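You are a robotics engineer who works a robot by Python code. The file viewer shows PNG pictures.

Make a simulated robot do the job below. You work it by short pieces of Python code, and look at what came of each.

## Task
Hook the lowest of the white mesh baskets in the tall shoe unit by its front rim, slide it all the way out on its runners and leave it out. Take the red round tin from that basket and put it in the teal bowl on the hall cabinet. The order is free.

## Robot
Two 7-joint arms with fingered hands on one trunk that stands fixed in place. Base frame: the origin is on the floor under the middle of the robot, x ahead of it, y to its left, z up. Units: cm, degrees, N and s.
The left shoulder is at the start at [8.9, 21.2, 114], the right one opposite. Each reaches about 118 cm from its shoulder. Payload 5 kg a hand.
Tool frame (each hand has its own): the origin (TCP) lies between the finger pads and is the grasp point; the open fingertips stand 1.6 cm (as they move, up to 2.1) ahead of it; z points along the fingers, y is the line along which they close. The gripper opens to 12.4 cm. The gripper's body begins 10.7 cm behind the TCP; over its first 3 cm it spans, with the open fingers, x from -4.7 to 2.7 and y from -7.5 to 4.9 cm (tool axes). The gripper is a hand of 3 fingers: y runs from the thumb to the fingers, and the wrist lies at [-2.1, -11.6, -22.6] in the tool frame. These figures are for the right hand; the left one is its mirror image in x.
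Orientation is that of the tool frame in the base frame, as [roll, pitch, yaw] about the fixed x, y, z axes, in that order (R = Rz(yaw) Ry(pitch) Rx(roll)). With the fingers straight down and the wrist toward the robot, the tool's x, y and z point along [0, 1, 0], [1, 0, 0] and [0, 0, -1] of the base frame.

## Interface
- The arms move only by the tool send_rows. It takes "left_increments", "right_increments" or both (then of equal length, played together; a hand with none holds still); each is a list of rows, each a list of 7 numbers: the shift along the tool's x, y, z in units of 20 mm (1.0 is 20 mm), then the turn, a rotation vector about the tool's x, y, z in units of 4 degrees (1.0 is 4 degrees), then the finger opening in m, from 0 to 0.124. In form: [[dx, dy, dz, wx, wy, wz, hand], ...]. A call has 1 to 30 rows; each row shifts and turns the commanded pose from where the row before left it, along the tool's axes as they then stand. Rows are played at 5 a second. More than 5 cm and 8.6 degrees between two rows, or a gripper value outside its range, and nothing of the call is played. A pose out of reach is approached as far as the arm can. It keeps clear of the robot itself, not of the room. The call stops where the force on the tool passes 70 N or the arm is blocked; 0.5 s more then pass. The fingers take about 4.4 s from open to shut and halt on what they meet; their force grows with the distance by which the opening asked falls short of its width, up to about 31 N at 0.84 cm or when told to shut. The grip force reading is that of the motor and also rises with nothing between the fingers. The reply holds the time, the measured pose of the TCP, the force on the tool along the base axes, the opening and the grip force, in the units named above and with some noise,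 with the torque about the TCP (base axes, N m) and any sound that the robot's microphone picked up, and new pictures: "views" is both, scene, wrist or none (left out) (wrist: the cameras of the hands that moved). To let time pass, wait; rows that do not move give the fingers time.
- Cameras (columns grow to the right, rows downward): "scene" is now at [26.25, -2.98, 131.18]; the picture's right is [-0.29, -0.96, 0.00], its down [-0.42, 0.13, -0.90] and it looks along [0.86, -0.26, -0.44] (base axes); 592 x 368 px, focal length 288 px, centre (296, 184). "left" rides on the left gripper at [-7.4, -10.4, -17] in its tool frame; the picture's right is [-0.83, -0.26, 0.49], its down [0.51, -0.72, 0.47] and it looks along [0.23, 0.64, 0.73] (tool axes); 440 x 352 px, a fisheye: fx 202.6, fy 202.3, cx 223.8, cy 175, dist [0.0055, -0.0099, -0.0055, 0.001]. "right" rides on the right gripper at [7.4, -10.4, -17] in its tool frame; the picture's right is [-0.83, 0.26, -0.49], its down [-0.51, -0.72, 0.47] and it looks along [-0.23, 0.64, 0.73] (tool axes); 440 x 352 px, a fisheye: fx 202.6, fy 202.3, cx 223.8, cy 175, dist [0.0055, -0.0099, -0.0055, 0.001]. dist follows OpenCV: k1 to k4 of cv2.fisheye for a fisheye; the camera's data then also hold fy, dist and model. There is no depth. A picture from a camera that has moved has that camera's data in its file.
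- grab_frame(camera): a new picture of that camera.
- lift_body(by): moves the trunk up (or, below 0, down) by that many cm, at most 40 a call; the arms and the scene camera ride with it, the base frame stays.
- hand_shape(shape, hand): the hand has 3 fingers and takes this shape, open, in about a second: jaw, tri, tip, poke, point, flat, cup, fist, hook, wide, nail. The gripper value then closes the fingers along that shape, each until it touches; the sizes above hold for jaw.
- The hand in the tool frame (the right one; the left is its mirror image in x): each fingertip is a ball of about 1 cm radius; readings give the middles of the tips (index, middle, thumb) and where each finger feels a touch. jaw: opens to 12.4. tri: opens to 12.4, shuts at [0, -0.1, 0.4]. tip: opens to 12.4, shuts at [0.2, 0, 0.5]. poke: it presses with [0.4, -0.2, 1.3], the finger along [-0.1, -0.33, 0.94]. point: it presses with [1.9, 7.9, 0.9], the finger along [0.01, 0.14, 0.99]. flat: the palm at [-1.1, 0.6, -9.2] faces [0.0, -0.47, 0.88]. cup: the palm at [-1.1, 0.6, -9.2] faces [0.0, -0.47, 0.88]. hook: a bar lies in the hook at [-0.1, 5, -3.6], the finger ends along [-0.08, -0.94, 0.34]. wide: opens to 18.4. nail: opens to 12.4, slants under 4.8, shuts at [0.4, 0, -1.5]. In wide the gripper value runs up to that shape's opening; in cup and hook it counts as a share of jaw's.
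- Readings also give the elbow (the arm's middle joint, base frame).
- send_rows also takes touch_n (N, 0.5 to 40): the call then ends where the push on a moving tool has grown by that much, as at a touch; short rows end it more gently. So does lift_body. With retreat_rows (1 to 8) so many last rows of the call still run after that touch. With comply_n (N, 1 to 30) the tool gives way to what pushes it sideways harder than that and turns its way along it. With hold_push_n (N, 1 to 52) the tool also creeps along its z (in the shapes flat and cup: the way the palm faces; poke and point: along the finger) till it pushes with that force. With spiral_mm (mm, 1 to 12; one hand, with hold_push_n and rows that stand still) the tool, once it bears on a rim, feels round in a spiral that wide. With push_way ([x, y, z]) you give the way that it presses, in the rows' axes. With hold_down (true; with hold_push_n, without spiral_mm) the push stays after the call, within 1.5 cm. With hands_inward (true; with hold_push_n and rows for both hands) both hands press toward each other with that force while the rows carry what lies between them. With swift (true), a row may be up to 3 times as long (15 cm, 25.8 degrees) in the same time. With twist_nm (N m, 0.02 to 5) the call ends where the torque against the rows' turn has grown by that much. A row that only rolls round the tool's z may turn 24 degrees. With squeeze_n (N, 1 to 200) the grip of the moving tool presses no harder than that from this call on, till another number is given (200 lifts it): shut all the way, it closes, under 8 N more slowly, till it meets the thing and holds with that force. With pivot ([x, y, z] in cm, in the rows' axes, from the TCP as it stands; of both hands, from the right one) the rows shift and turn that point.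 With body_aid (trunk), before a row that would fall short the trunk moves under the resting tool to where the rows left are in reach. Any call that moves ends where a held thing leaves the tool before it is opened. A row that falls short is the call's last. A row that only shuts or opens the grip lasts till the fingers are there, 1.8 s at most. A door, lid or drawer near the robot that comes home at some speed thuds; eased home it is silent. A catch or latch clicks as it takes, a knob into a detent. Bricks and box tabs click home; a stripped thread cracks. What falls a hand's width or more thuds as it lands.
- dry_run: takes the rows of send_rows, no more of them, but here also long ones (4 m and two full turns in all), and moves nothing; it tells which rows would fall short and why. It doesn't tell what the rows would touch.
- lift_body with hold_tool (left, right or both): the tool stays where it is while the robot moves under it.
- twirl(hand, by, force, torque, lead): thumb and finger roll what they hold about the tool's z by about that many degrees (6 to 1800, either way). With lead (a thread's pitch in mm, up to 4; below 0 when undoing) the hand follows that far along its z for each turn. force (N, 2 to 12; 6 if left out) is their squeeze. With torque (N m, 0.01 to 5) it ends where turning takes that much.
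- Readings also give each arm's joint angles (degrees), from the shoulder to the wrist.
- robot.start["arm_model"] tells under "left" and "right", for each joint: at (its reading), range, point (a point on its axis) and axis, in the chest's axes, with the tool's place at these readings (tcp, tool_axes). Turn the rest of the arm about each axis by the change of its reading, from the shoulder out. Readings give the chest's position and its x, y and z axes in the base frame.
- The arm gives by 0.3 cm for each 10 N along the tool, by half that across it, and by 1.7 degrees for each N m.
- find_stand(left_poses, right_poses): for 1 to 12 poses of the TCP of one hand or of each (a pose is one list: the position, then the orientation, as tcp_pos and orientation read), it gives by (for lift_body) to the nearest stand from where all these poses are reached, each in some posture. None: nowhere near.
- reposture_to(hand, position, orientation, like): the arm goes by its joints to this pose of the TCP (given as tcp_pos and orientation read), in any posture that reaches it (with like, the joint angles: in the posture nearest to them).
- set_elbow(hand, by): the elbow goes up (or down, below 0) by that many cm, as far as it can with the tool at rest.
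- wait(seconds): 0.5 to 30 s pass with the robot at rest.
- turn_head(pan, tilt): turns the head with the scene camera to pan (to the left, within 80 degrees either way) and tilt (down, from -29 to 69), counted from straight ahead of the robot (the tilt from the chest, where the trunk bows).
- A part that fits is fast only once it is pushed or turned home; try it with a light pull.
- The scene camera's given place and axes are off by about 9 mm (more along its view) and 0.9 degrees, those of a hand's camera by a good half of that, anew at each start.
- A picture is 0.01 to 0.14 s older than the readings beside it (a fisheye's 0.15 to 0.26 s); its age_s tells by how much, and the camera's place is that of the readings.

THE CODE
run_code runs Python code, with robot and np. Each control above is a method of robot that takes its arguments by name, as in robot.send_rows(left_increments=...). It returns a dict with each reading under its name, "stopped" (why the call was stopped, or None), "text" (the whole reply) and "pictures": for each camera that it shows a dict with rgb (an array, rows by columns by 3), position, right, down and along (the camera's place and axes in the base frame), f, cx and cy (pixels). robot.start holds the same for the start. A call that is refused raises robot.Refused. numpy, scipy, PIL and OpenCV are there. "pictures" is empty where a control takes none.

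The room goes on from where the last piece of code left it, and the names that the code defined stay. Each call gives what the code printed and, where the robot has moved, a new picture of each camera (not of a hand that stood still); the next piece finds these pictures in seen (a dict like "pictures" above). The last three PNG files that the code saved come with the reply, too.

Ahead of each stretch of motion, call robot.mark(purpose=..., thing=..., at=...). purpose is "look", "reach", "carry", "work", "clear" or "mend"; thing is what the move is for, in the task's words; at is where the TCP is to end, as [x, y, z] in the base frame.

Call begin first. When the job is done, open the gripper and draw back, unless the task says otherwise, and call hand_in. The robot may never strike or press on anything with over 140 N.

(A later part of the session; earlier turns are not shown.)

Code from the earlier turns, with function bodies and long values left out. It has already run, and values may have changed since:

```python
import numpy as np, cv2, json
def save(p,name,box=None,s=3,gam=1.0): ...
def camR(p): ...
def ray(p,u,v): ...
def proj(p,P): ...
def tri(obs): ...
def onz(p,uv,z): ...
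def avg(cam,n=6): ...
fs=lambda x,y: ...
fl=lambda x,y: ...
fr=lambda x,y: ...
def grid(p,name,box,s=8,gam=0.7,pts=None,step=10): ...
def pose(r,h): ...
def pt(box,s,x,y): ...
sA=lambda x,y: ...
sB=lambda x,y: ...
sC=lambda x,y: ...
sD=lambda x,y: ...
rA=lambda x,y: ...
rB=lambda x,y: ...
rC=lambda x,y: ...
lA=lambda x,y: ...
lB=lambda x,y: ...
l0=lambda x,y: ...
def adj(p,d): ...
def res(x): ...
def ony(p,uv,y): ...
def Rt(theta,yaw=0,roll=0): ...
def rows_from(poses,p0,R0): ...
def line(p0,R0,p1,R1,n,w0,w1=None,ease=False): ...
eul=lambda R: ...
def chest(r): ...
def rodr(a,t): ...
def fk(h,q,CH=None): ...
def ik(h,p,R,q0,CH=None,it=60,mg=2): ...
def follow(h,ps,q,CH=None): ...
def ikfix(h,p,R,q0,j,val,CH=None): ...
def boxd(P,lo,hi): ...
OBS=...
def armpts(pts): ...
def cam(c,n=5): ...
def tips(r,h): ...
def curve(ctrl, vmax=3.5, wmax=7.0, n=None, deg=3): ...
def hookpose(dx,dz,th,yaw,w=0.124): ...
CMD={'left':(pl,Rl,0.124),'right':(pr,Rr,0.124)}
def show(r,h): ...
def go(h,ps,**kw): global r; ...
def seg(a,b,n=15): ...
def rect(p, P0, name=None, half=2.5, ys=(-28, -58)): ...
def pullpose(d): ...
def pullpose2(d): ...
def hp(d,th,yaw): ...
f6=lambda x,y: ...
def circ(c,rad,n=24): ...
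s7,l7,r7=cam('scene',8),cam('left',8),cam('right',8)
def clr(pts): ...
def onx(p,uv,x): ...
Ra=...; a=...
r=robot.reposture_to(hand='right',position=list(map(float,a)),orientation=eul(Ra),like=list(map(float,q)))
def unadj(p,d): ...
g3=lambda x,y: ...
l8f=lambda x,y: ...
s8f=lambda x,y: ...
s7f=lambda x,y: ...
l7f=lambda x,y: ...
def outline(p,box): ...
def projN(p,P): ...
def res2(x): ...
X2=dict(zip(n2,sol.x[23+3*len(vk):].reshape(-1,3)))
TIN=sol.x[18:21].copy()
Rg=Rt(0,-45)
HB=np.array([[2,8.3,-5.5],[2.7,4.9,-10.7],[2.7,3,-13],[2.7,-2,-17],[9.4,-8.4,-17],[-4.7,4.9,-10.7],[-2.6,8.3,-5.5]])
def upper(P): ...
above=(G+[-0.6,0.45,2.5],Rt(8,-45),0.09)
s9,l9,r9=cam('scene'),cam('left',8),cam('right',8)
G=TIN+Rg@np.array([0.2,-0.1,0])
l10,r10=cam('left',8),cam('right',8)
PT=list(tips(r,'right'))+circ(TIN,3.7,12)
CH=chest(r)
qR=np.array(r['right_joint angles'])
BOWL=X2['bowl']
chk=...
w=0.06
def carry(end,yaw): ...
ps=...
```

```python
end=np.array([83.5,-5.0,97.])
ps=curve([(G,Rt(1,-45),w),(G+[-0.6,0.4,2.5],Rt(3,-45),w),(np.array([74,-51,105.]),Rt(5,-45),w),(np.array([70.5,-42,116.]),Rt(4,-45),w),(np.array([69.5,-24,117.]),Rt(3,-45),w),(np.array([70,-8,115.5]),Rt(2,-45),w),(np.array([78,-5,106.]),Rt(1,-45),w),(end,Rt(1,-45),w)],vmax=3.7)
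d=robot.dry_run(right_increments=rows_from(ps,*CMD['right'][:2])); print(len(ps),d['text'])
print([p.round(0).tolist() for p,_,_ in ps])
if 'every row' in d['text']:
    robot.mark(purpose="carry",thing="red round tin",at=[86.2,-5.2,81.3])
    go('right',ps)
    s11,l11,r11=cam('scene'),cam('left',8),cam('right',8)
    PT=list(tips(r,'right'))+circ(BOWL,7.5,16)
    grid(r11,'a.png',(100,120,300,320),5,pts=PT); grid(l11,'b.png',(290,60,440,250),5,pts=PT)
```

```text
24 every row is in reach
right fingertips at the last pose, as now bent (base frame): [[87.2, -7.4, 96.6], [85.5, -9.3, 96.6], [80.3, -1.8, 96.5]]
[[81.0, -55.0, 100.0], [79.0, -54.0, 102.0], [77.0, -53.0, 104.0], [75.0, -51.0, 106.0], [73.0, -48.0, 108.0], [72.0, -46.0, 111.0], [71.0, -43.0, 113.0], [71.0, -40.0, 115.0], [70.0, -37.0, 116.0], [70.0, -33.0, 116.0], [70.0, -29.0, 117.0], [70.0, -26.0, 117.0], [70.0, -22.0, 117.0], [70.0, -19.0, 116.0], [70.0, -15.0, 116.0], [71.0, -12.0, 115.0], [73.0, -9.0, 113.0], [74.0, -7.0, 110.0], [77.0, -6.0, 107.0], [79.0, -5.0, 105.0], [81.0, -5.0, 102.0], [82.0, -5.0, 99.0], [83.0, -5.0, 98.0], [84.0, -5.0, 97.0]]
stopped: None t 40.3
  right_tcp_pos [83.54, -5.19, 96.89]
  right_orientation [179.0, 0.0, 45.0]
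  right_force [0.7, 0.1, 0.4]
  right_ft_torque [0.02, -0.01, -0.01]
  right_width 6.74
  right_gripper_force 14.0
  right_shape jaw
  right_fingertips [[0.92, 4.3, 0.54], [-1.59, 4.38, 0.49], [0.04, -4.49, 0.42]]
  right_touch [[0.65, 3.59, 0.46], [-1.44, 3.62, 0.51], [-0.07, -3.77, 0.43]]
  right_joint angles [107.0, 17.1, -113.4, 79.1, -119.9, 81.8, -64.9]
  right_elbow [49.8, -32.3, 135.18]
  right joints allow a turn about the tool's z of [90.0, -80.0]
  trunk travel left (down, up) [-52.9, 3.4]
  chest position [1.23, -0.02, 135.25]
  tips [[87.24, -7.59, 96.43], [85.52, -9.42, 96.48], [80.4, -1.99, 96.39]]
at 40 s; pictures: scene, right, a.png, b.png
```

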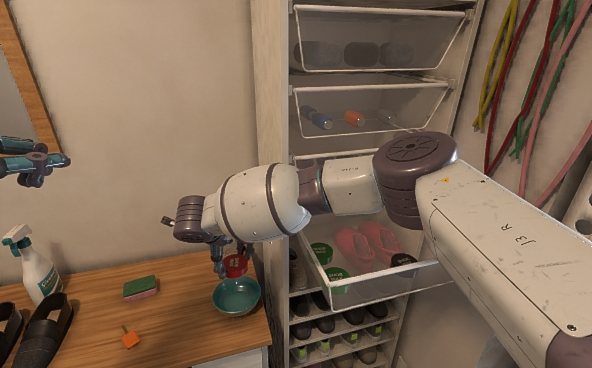

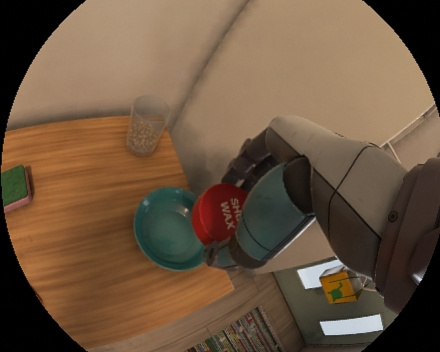

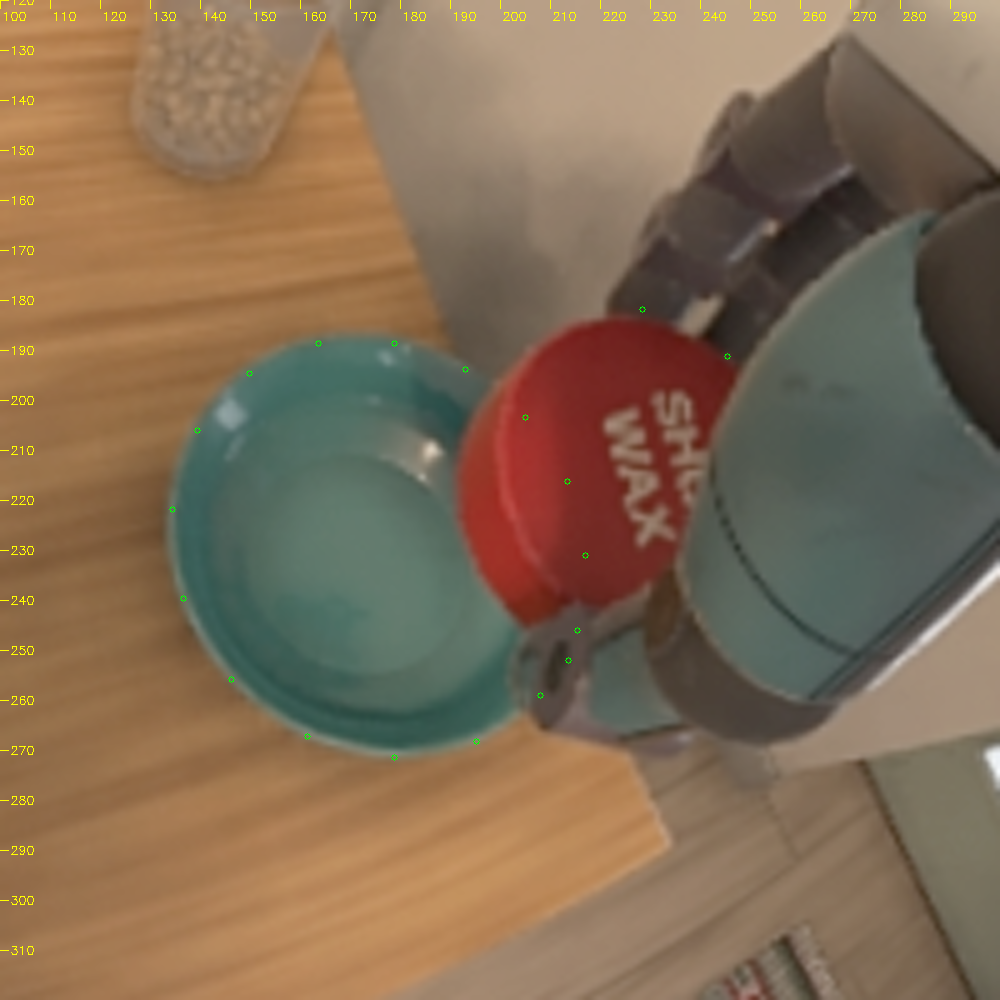

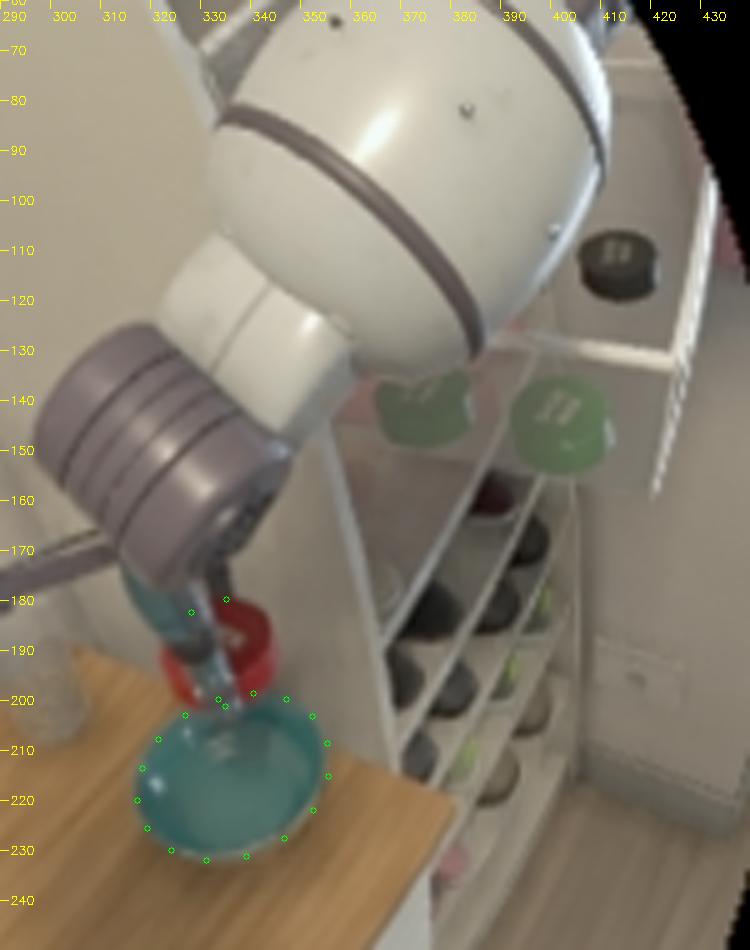

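```python
CH=chest(r); qR=np.array(r['right_joint angles'])
pts=fk('right',qR,CH)[2]
sv=np.linspace(0,1,21); AX=pts[3]+sv[:,None]*(pts[5]-pts[3])
grid(s11,'a.png',(150,110,470,290),4,pts=list(AX)+list(AX+[0,0,-7]))
Bc=np.array([86.4,-5.2,0])+Rg@np.array([0.25,0,0])
for yaw in (-45,-52):
    pp=line(end,Rt(1,-45),Bc+[0,0,86],Rt(1,yaw),5,w)+line(Bc+[0,0,86],Rt(1,yaw),Bc+[0,0,80.5],Rt(1,yaw),3,w)
    o=follow('right',pp,qR,CH)[-1]; P=o[2]; print(o[0],boxd(P[3]+sv[:,None]*(P[5]-P[3]),*OBS['basket']).round(1), boxd(np.linspace(P[4],P[5],8),*OBS['basket']).round(1))
```

```text
[  94.06    9.5  -116.89   59.9  -125.02   70.6   -66.05] [16.5 14.9 13.4 12.  10.8 10.   9.6  9.5  9.7 10.2 11.  12.  13.2 14.5 15.9 17.3 18.7 20.  21.4 22.8 24.2] [ 9.   9.  10.4 12.7 15.5 18.4 21.3 24.2]
[  93.33    7.58 -116.11   56.49 -122.76   74.29  -62.71] [15.9 14.4 12.9 11.7 10.7 10.2 10.1 10.2 10.7 11.4 12.3 13.3 14.5 15.8 17.2 18.5 19.9 21.3 22.6 24.  25.4] [ 9.4  9.9 11.6 14.  16.8 19.6 22.5 25.4]
at 40 s; pictures: a.png
```

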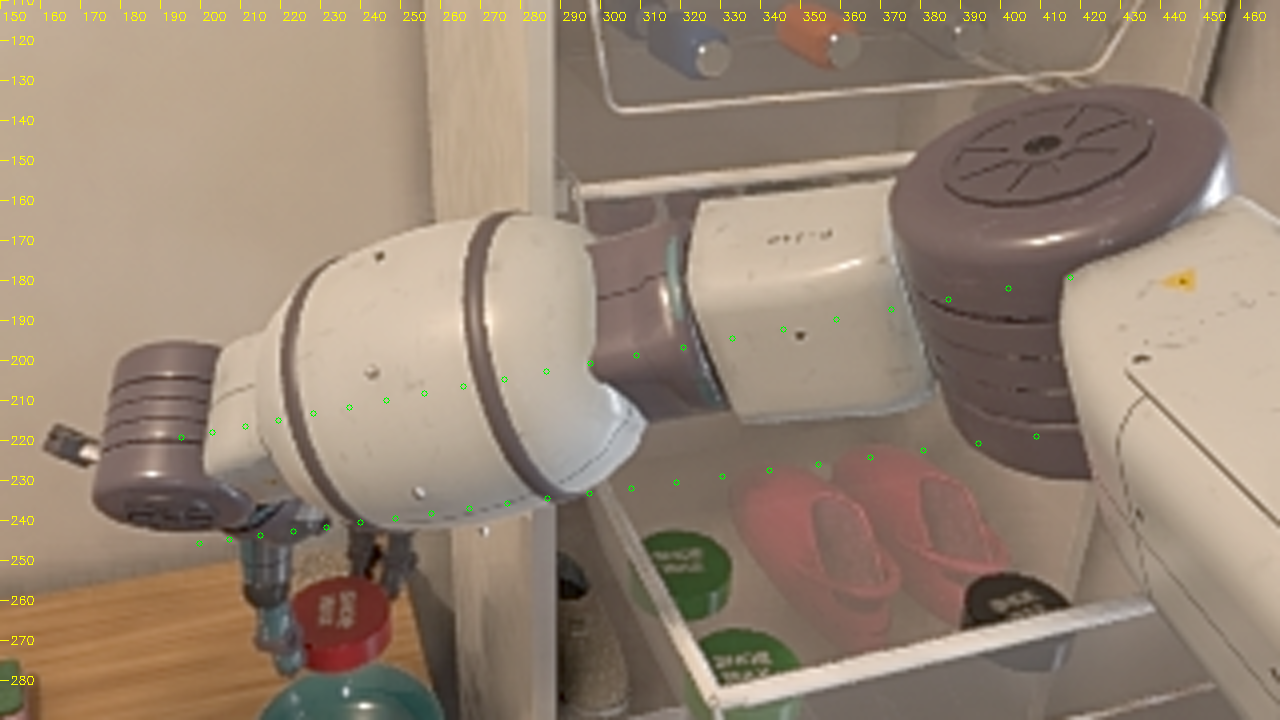

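```python
Rb=Rt(1,-52); Bc=np.array([86.4,-5.1,0])+Rb@np.array([0.25,0,0]); Bc[2]=0
go('right',curve([CMD['right'],(Bc+[-0.8,0,91],Rt(1,-50),w),(Bc+[0,0,86.5],Rb,w),(Bc+[0,0,83],Rb,w)],vmax=2.6))
P=fk('right',r['right_joint angles'],chest(r))[2]; gap=boxd(P[3]+sv[:,None]*(P[5]-P[3]),*OBS['basket']).min(); print('axis gap',gap)
if r['stopped'] is None and gap>10:
    go('right',[(Bc+[0,0,z],Rb,w) for z in (82.5,82.0,81.6,81.3,81.05,80.85,80.65,80.45,80.25,80.05,79.85)],touch_n=2)
l12,r12=cam('left',8),cam('right',8)
PT=list(tips(r,'right'))+circ([86.4,-5.2,82.2],7.5,16)
grid(r12,'a.png',(120,110,340,330),4,pts=PT); grid(l12,'b.png',(290,100,440,250),6,pts=PT)
```

```text
stopped: None t 42.5
  right_tcp_pos [86.52, -4.79, 83.01]
  right_orientation [179.0, 0.1, 37.8]
  right_force [0.0, -0.2, -0.2]
  right_ft_torque [0.04, 0.0, 0.01]
  right_width 6.72
  right_gripper_force 14.0
  right_shape jaw
  right_fingertips [[0.75, 4.26, 0.56], [-1.44, 4.4, 0.48], [0.04, -4.49, 0.42]]
  right_touch [[0.74, 3.56, 0.47], [-1.42, 3.67, 0.45], [-0.1, -3.71, 0.45]]
  right_joint angles [95.3, 8.6, -115.4, 59.3, -122.1, 76.3, -62.7]
  right_elbow [50.23, -25.06, 125.43]
  right joints allow a turn about the tool's z of [40.0, -80.0]
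  trunk travel left (down, up) [-52.9, 3.4]
  chest position [1.22, -0.01, 135.24]
  tips [[89.73, -7.7, 82.52], [88.08, -9.16, 82.61], [83.8, -1.22, 82.51]]
axis gap 11.350081111386237
stopped: stopped in row 5 (right hand): the force on the tool changed by as much as was asked; the commanded pose now lies on the row's line, as far along as the tool got t 43.9
  right_tcp_pos [86.64, -4.81, 81.58]
  right_orientation [178.9, 0.1, 37.9]
  right_force [-0.1, -0.1, -0.8]
  right_ft_torque [0.0, -0.04, 0.0]
  right_width 6.72
  right_gripper_force 13.7
  right_shape jaw
  right_fingertips [[0.75, 4.26, 0.56], [-1.44, 4.4, 0.48], [0.04, -4.49, 0.42]]
  right_touch [[0.73, 3.65, 0.47], [-1.4, 3.72, 0.44], [-0.11, -3.69, 0.37]]
  right_joint angles [94.3, 8.0, -115.7, 57.8, -122.5, 75.4, -62.7]
  right_elbow [49.99, -24.36, 124.83]
  right joints allow a turn about the tool's z of [40.0, -80.0]
  trunk travel left (down, up) [-52.9, 3.4]
  chest position [1.21, -0.04, 135.24]
  stopped in row 5 (right hand) the force on the tool changed by as much as was asked; the commanded pose now lies on the row's line, as far along as the tool got
  tips [[89.85, -7.72, 81.1], [88.21, -9.17, 81.19], [83.92, -1.25, 81.07]]
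at 44 s; pictures: scene, right, a.png, b.png
```

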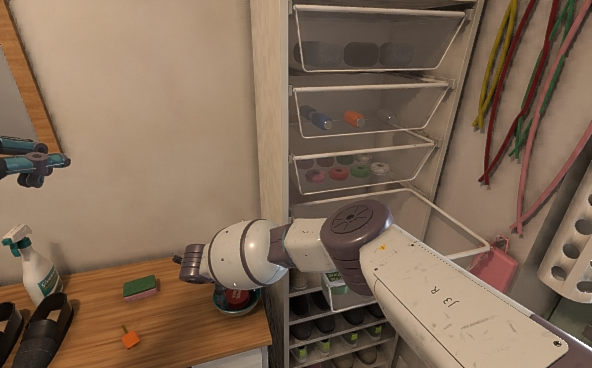

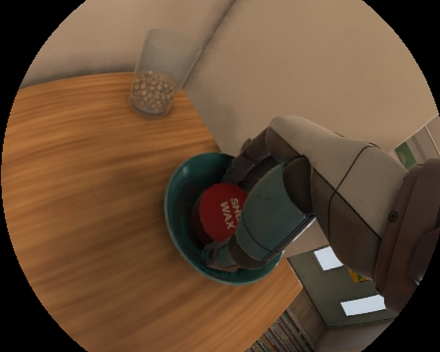

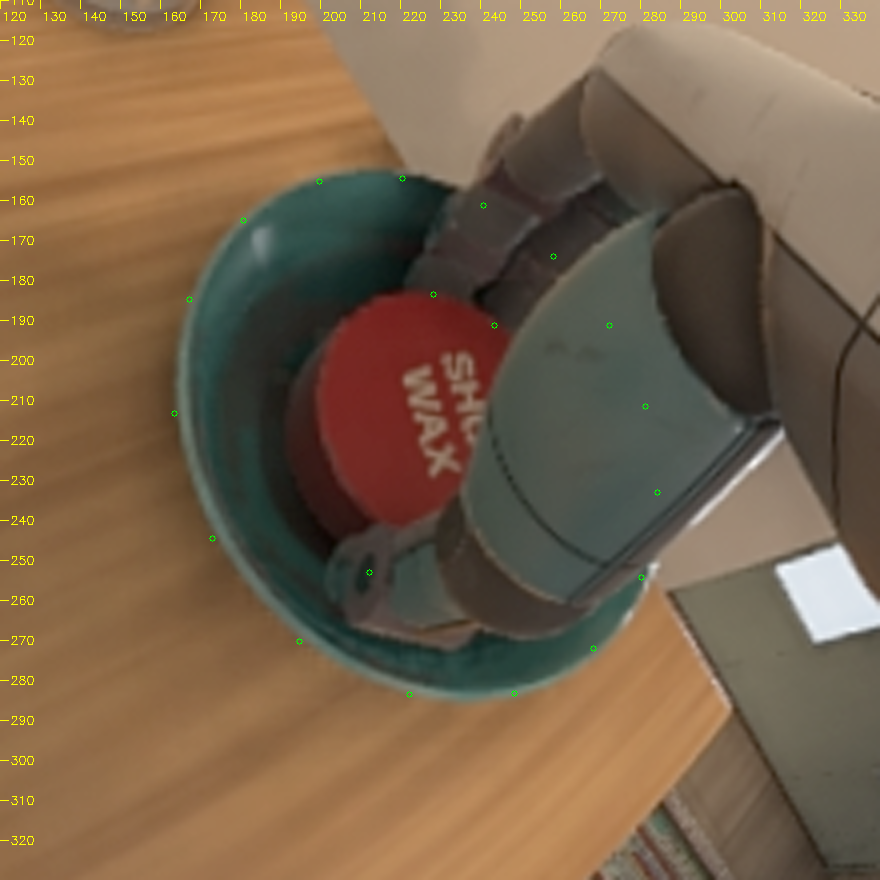

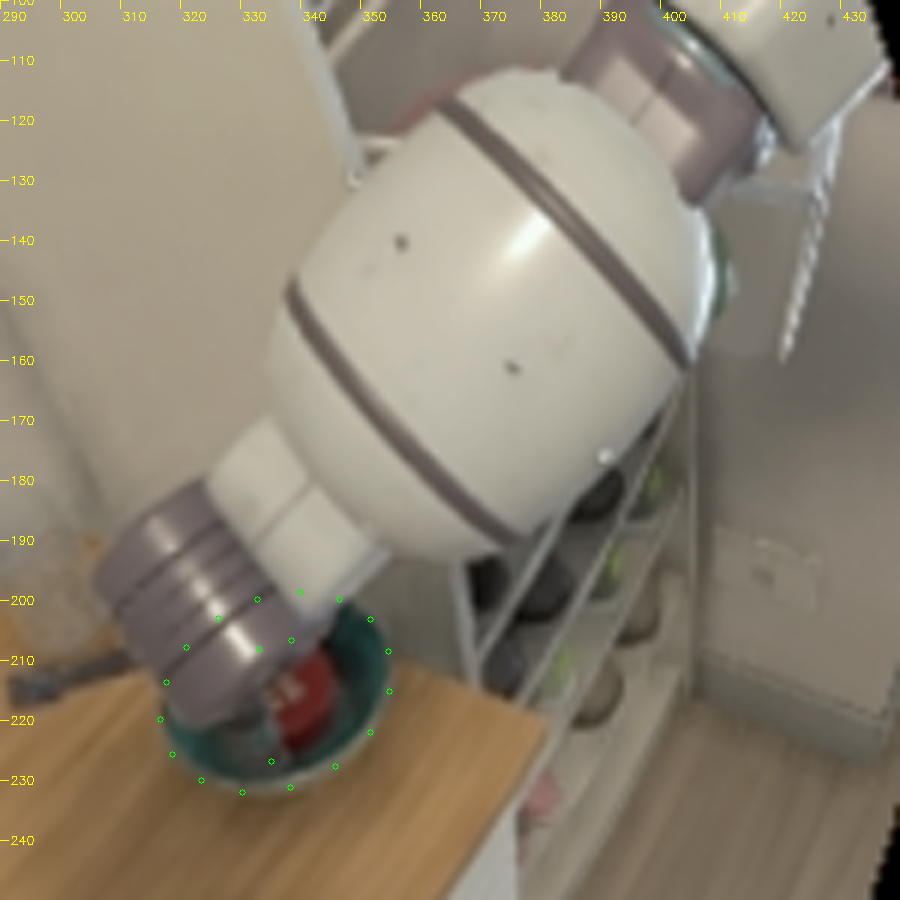

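```python
p0=CMD['right'][0]
go('right',[(p0-[0,0,0.2*i],CMD['right'][1],w) for i in range(1,7)],touch_n=3.5)
```

```text
stopped: stopped in row 4 (right hand): the force on the tool changed by as much as was asked; the commanded pose now lies on the row's line, as far along as the tool got t 45.3
  right_tcp_pos [86.67, -4.82, 81.29]
  right_orientation [178.9, 0.1, 37.9]
  right_force [0.4, 0.5, 0.2]
  right_ft_torque [-0.03, 0.0, 0.03]
  right_width 6.72
  right_gripper_force 13.8
  right_shape jaw
  right_fingertips [[0.75, 4.26, 0.56], [-1.44, 4.4, 0.48], [0.04, -4.49, 0.42]]
  right_touch [[0.69, 3.56, 0.52], [-1.38, 3.69, 0.53], [-0.07, -3.8, 0.42]]
  right_joint angles [94.0, 7.8, -115.8, 57.3, -122.6, 75.2, -62.7]
  right_elbow [49.73, -24.27, 124.23]
  right joints allow a turn about the tool's z of [40.0, -80.0]
  trunk travel left (down, up) [-52.9, 3.4]
  chest position [1.2, -0.02, 135.24]
  stopped in row 4 (right hand) the force on the tool changed by as much as was asked; the commanded pose now lies on the row's line, as far along as the tool got
  tips [[89.88, -7.73, 80.81], [88.24, -9.18, 80.9], [83.95, -1.26, 80.78]]
at 45 s; pictures: scene, right
```

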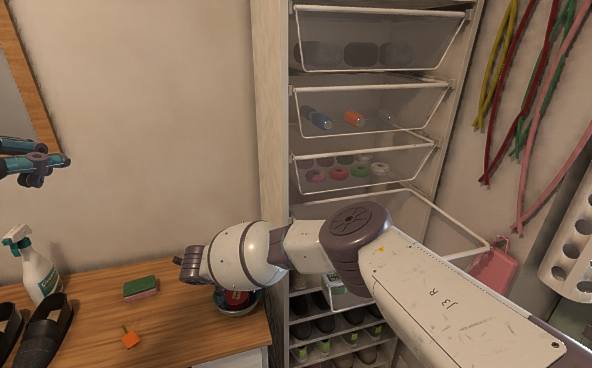

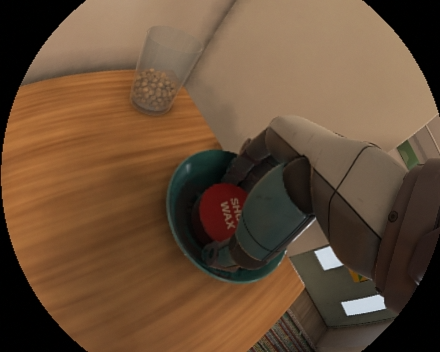

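```python
p0,R0,_=CMD['right']; out=np.array([80,-3.5,102.])
robot.mark(purpose="clear",thing="red round tin",at=list(map(float,out)))
go('right',[(p0+[0,0,0.05],R0,0.073),(p0+[0,0,0.15],R0,0.079),(p0+[0,0,0.3],R0,0.079),(p0+[0,0,0.45],R0,0.079)])
r13=cam('right',6); grid(r13,'a.png',(120,110,340,330),4,gam=0.55)
```

```text
stopped: None t 47.6
  right_tcp_pos [86.64, -4.86, 81.71]
  right_orientation [178.6, 0.1, 37.9]
  right_force [0.0, -0.9, 3.0]
  right_ft_torque [-0.22, -0.04, 0.02]
  right_width 8.14
  right_gripper_force 0.1
  right_shape jaw
  right_fingertips [[0.87, 4.9, 0.47], [-1.45, 4.97, 0.52], [-0.13, -4.94, 0.35]]
  right_touch [None, [-1.79, 7.3, -0.62], [0.44, -5.94, 0.7]]
  right_joint angles [94.4, 8.0, -115.8, 57.8, -122.6, 75.6, -62.7]
  right_elbow [50.18, -24.64, 124.58]
  right joints allow a turn about the tool's z of [40.0, -80.0]
  trunk travel left (down, up) [-52.9, 3.4]
  chest position [1.16, -0.04, 135.09]
  tips [[90.34, -8.2, 81.36], [88.56, -9.68, 81.31], [83.51, -1.05, 81.24]]
at 48 s; pictures: scene, right, a.png
```

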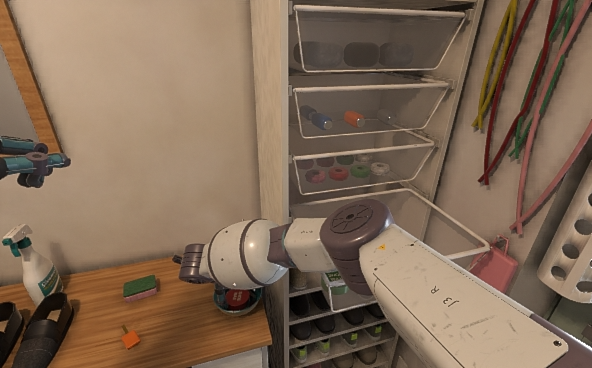

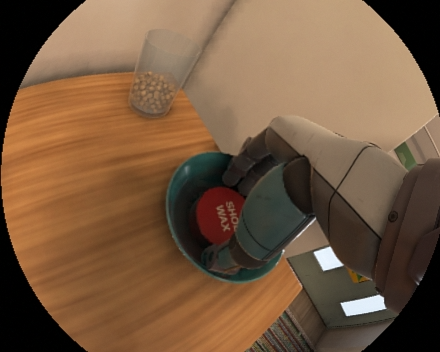

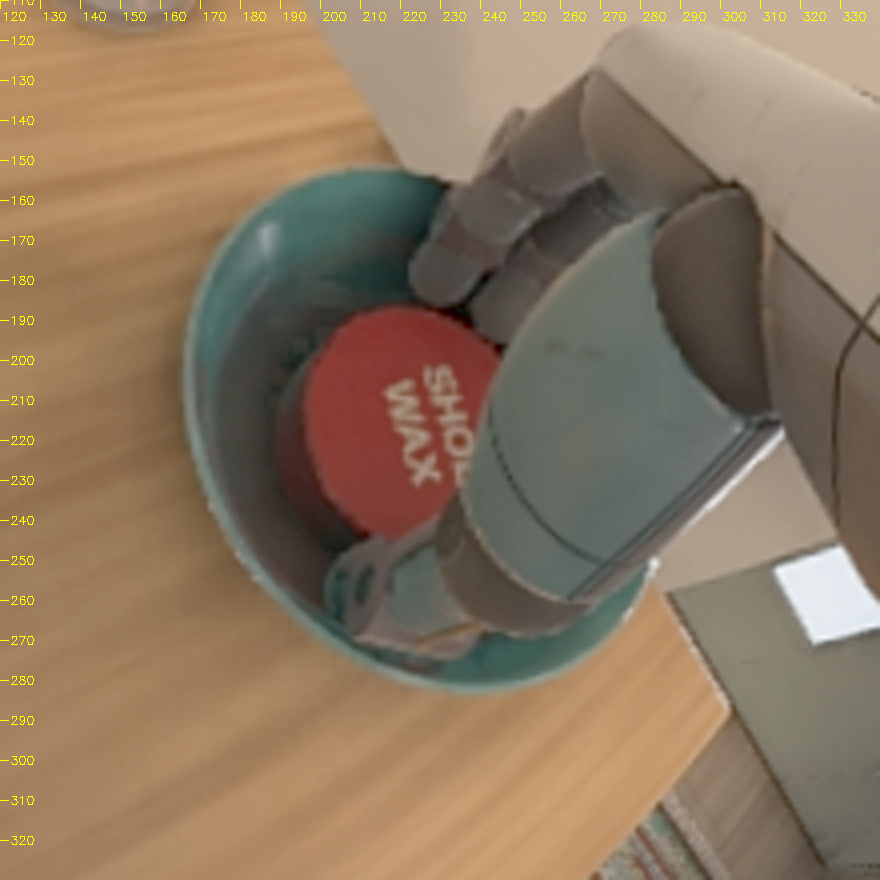

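```python
p0,R0,_=CMD['right']
ps=[(p0+[0,0,z],R0,0.079) for z in (0.4,1.1,2.2,3.8,5.8)]
ps+=curve([ps[-1],(p0+[0,0,11],R0,0.11),(out,R0,0.124)],vmax=2.8)[1:]
ps=ps[:5]+[(p,R,0.124) for p,R,_ in ps[5:]]
go('right',ps)
s14,l14,r14=cam('scene',8),cam('left',8),cam('right',8)
grid(r14,'a.png',(80,100,300,320),4,pts=circ([86.4,-5.2,82.2],7.5,16))
both=dict(s14); both['rgb']=np.vstack([s7['rgb'][140:368],s14['rgb'][140:368]]); save(both,'b.png',(100,0,560,456),2.6,0.8)
grid(l14,'c.png',(290,60,440,250),5,pts=circ([86.4,-5.2,82.2],7.5,16))
```

```text
stopped: None t 50.7
  right_tcp_pos [79.83, -3.68, 102.02]
  right_orientation [178.9, 0.0, 37.9]
  right_force [0.7, 0.2, 0.3]
  right_ft_torque [0.0, -0.03, 0.0]
  right_width 11.66
  right_gripper_force 0.1
  right_shape jaw
  right_fingertips [[0.88, 7.05, 0.49], [-1.58, 7.09, 0.45], [0.01, -7.17, 0.24]]
  right_joint angles [110.0, 17.2, -110.6, 84.4, -115.9, 91.1, -57.7]
  right_elbow [49.64, -31.97, 137.74]
  right joints allow a turn about the tool's z of [250.0, -100.0]
  trunk travel left (down, up) [-52.9, 3.4]
  chest position [1.2, -0.06, 135.08]
  tips [[84.86, -8.71, 101.67], [82.94, -10.25, 101.71], [75.44, 1.98, 101.64]]
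at 53 s; pictures: scene, right, a.png, b.png, c.png
```

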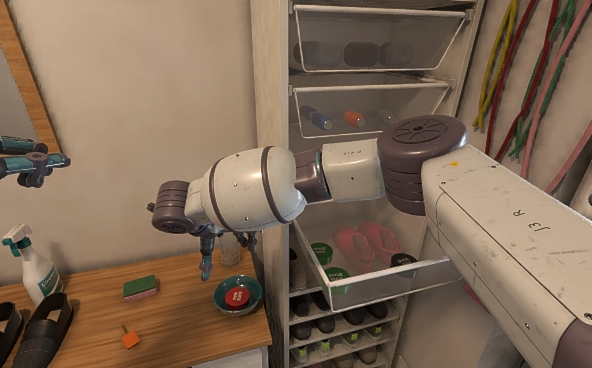

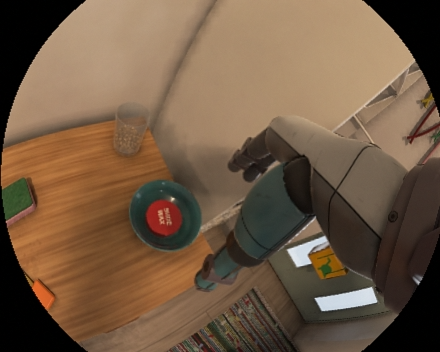

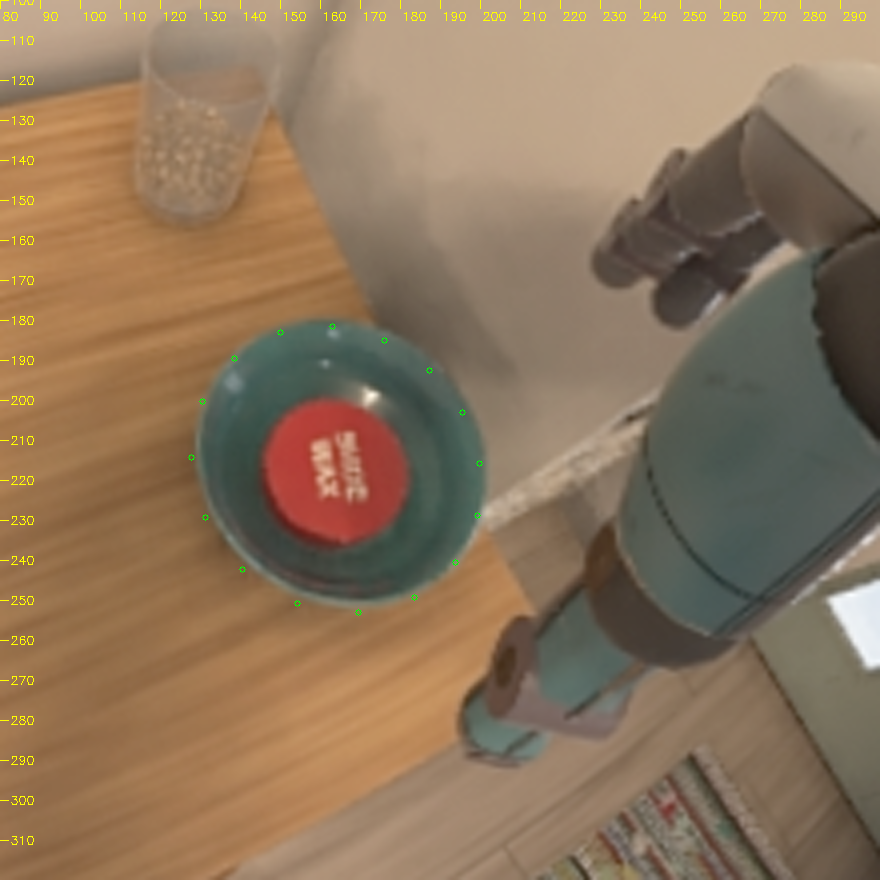

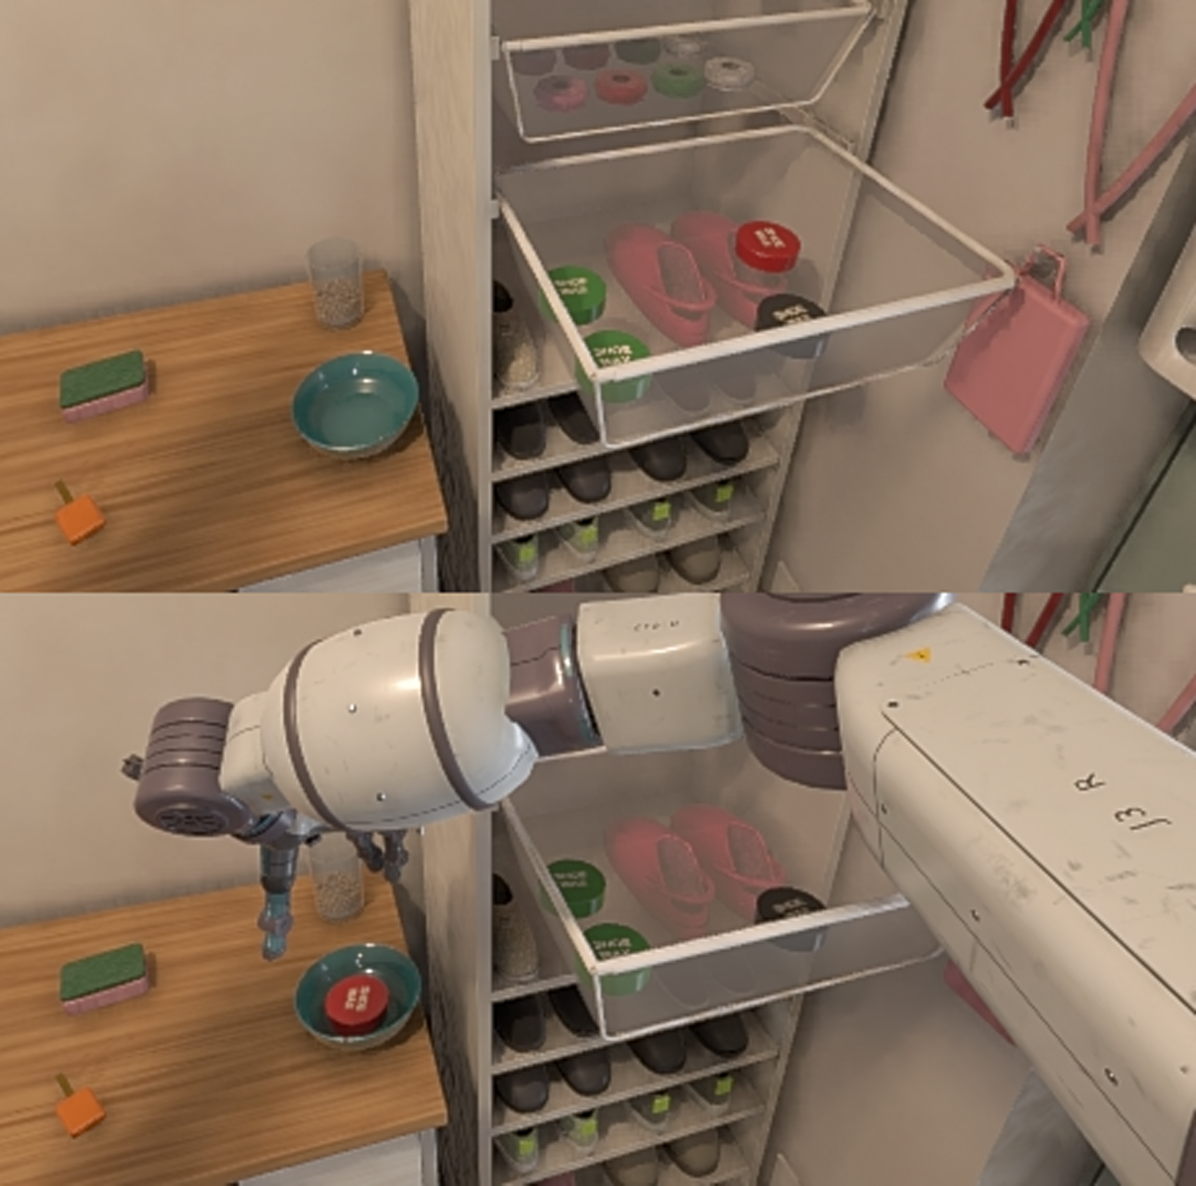

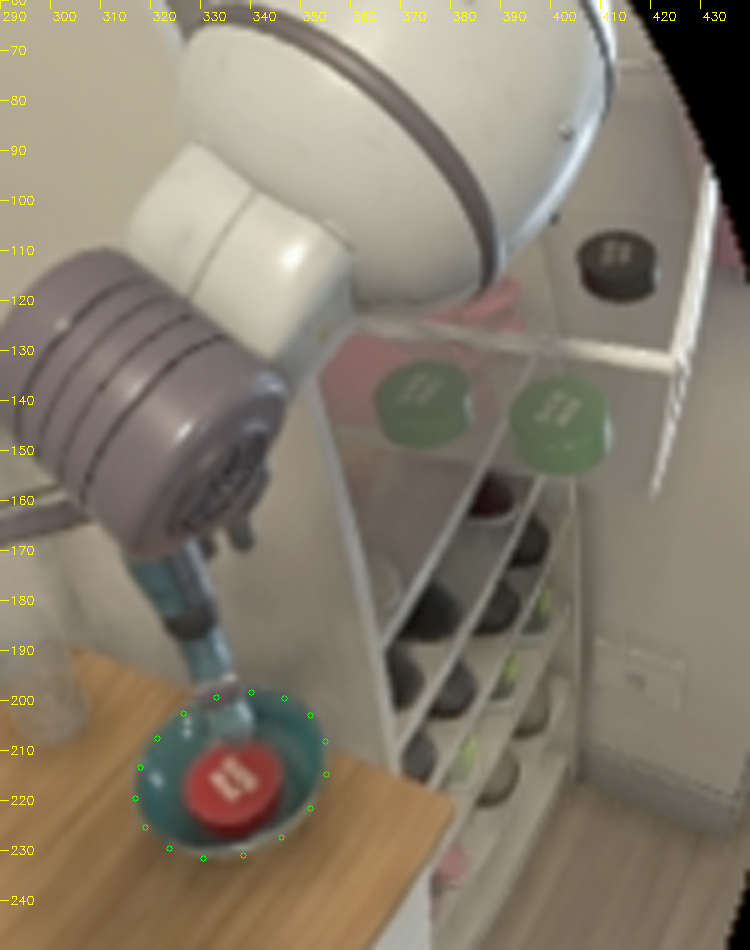

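Request:
hand_in()

```text
Handed in.
```

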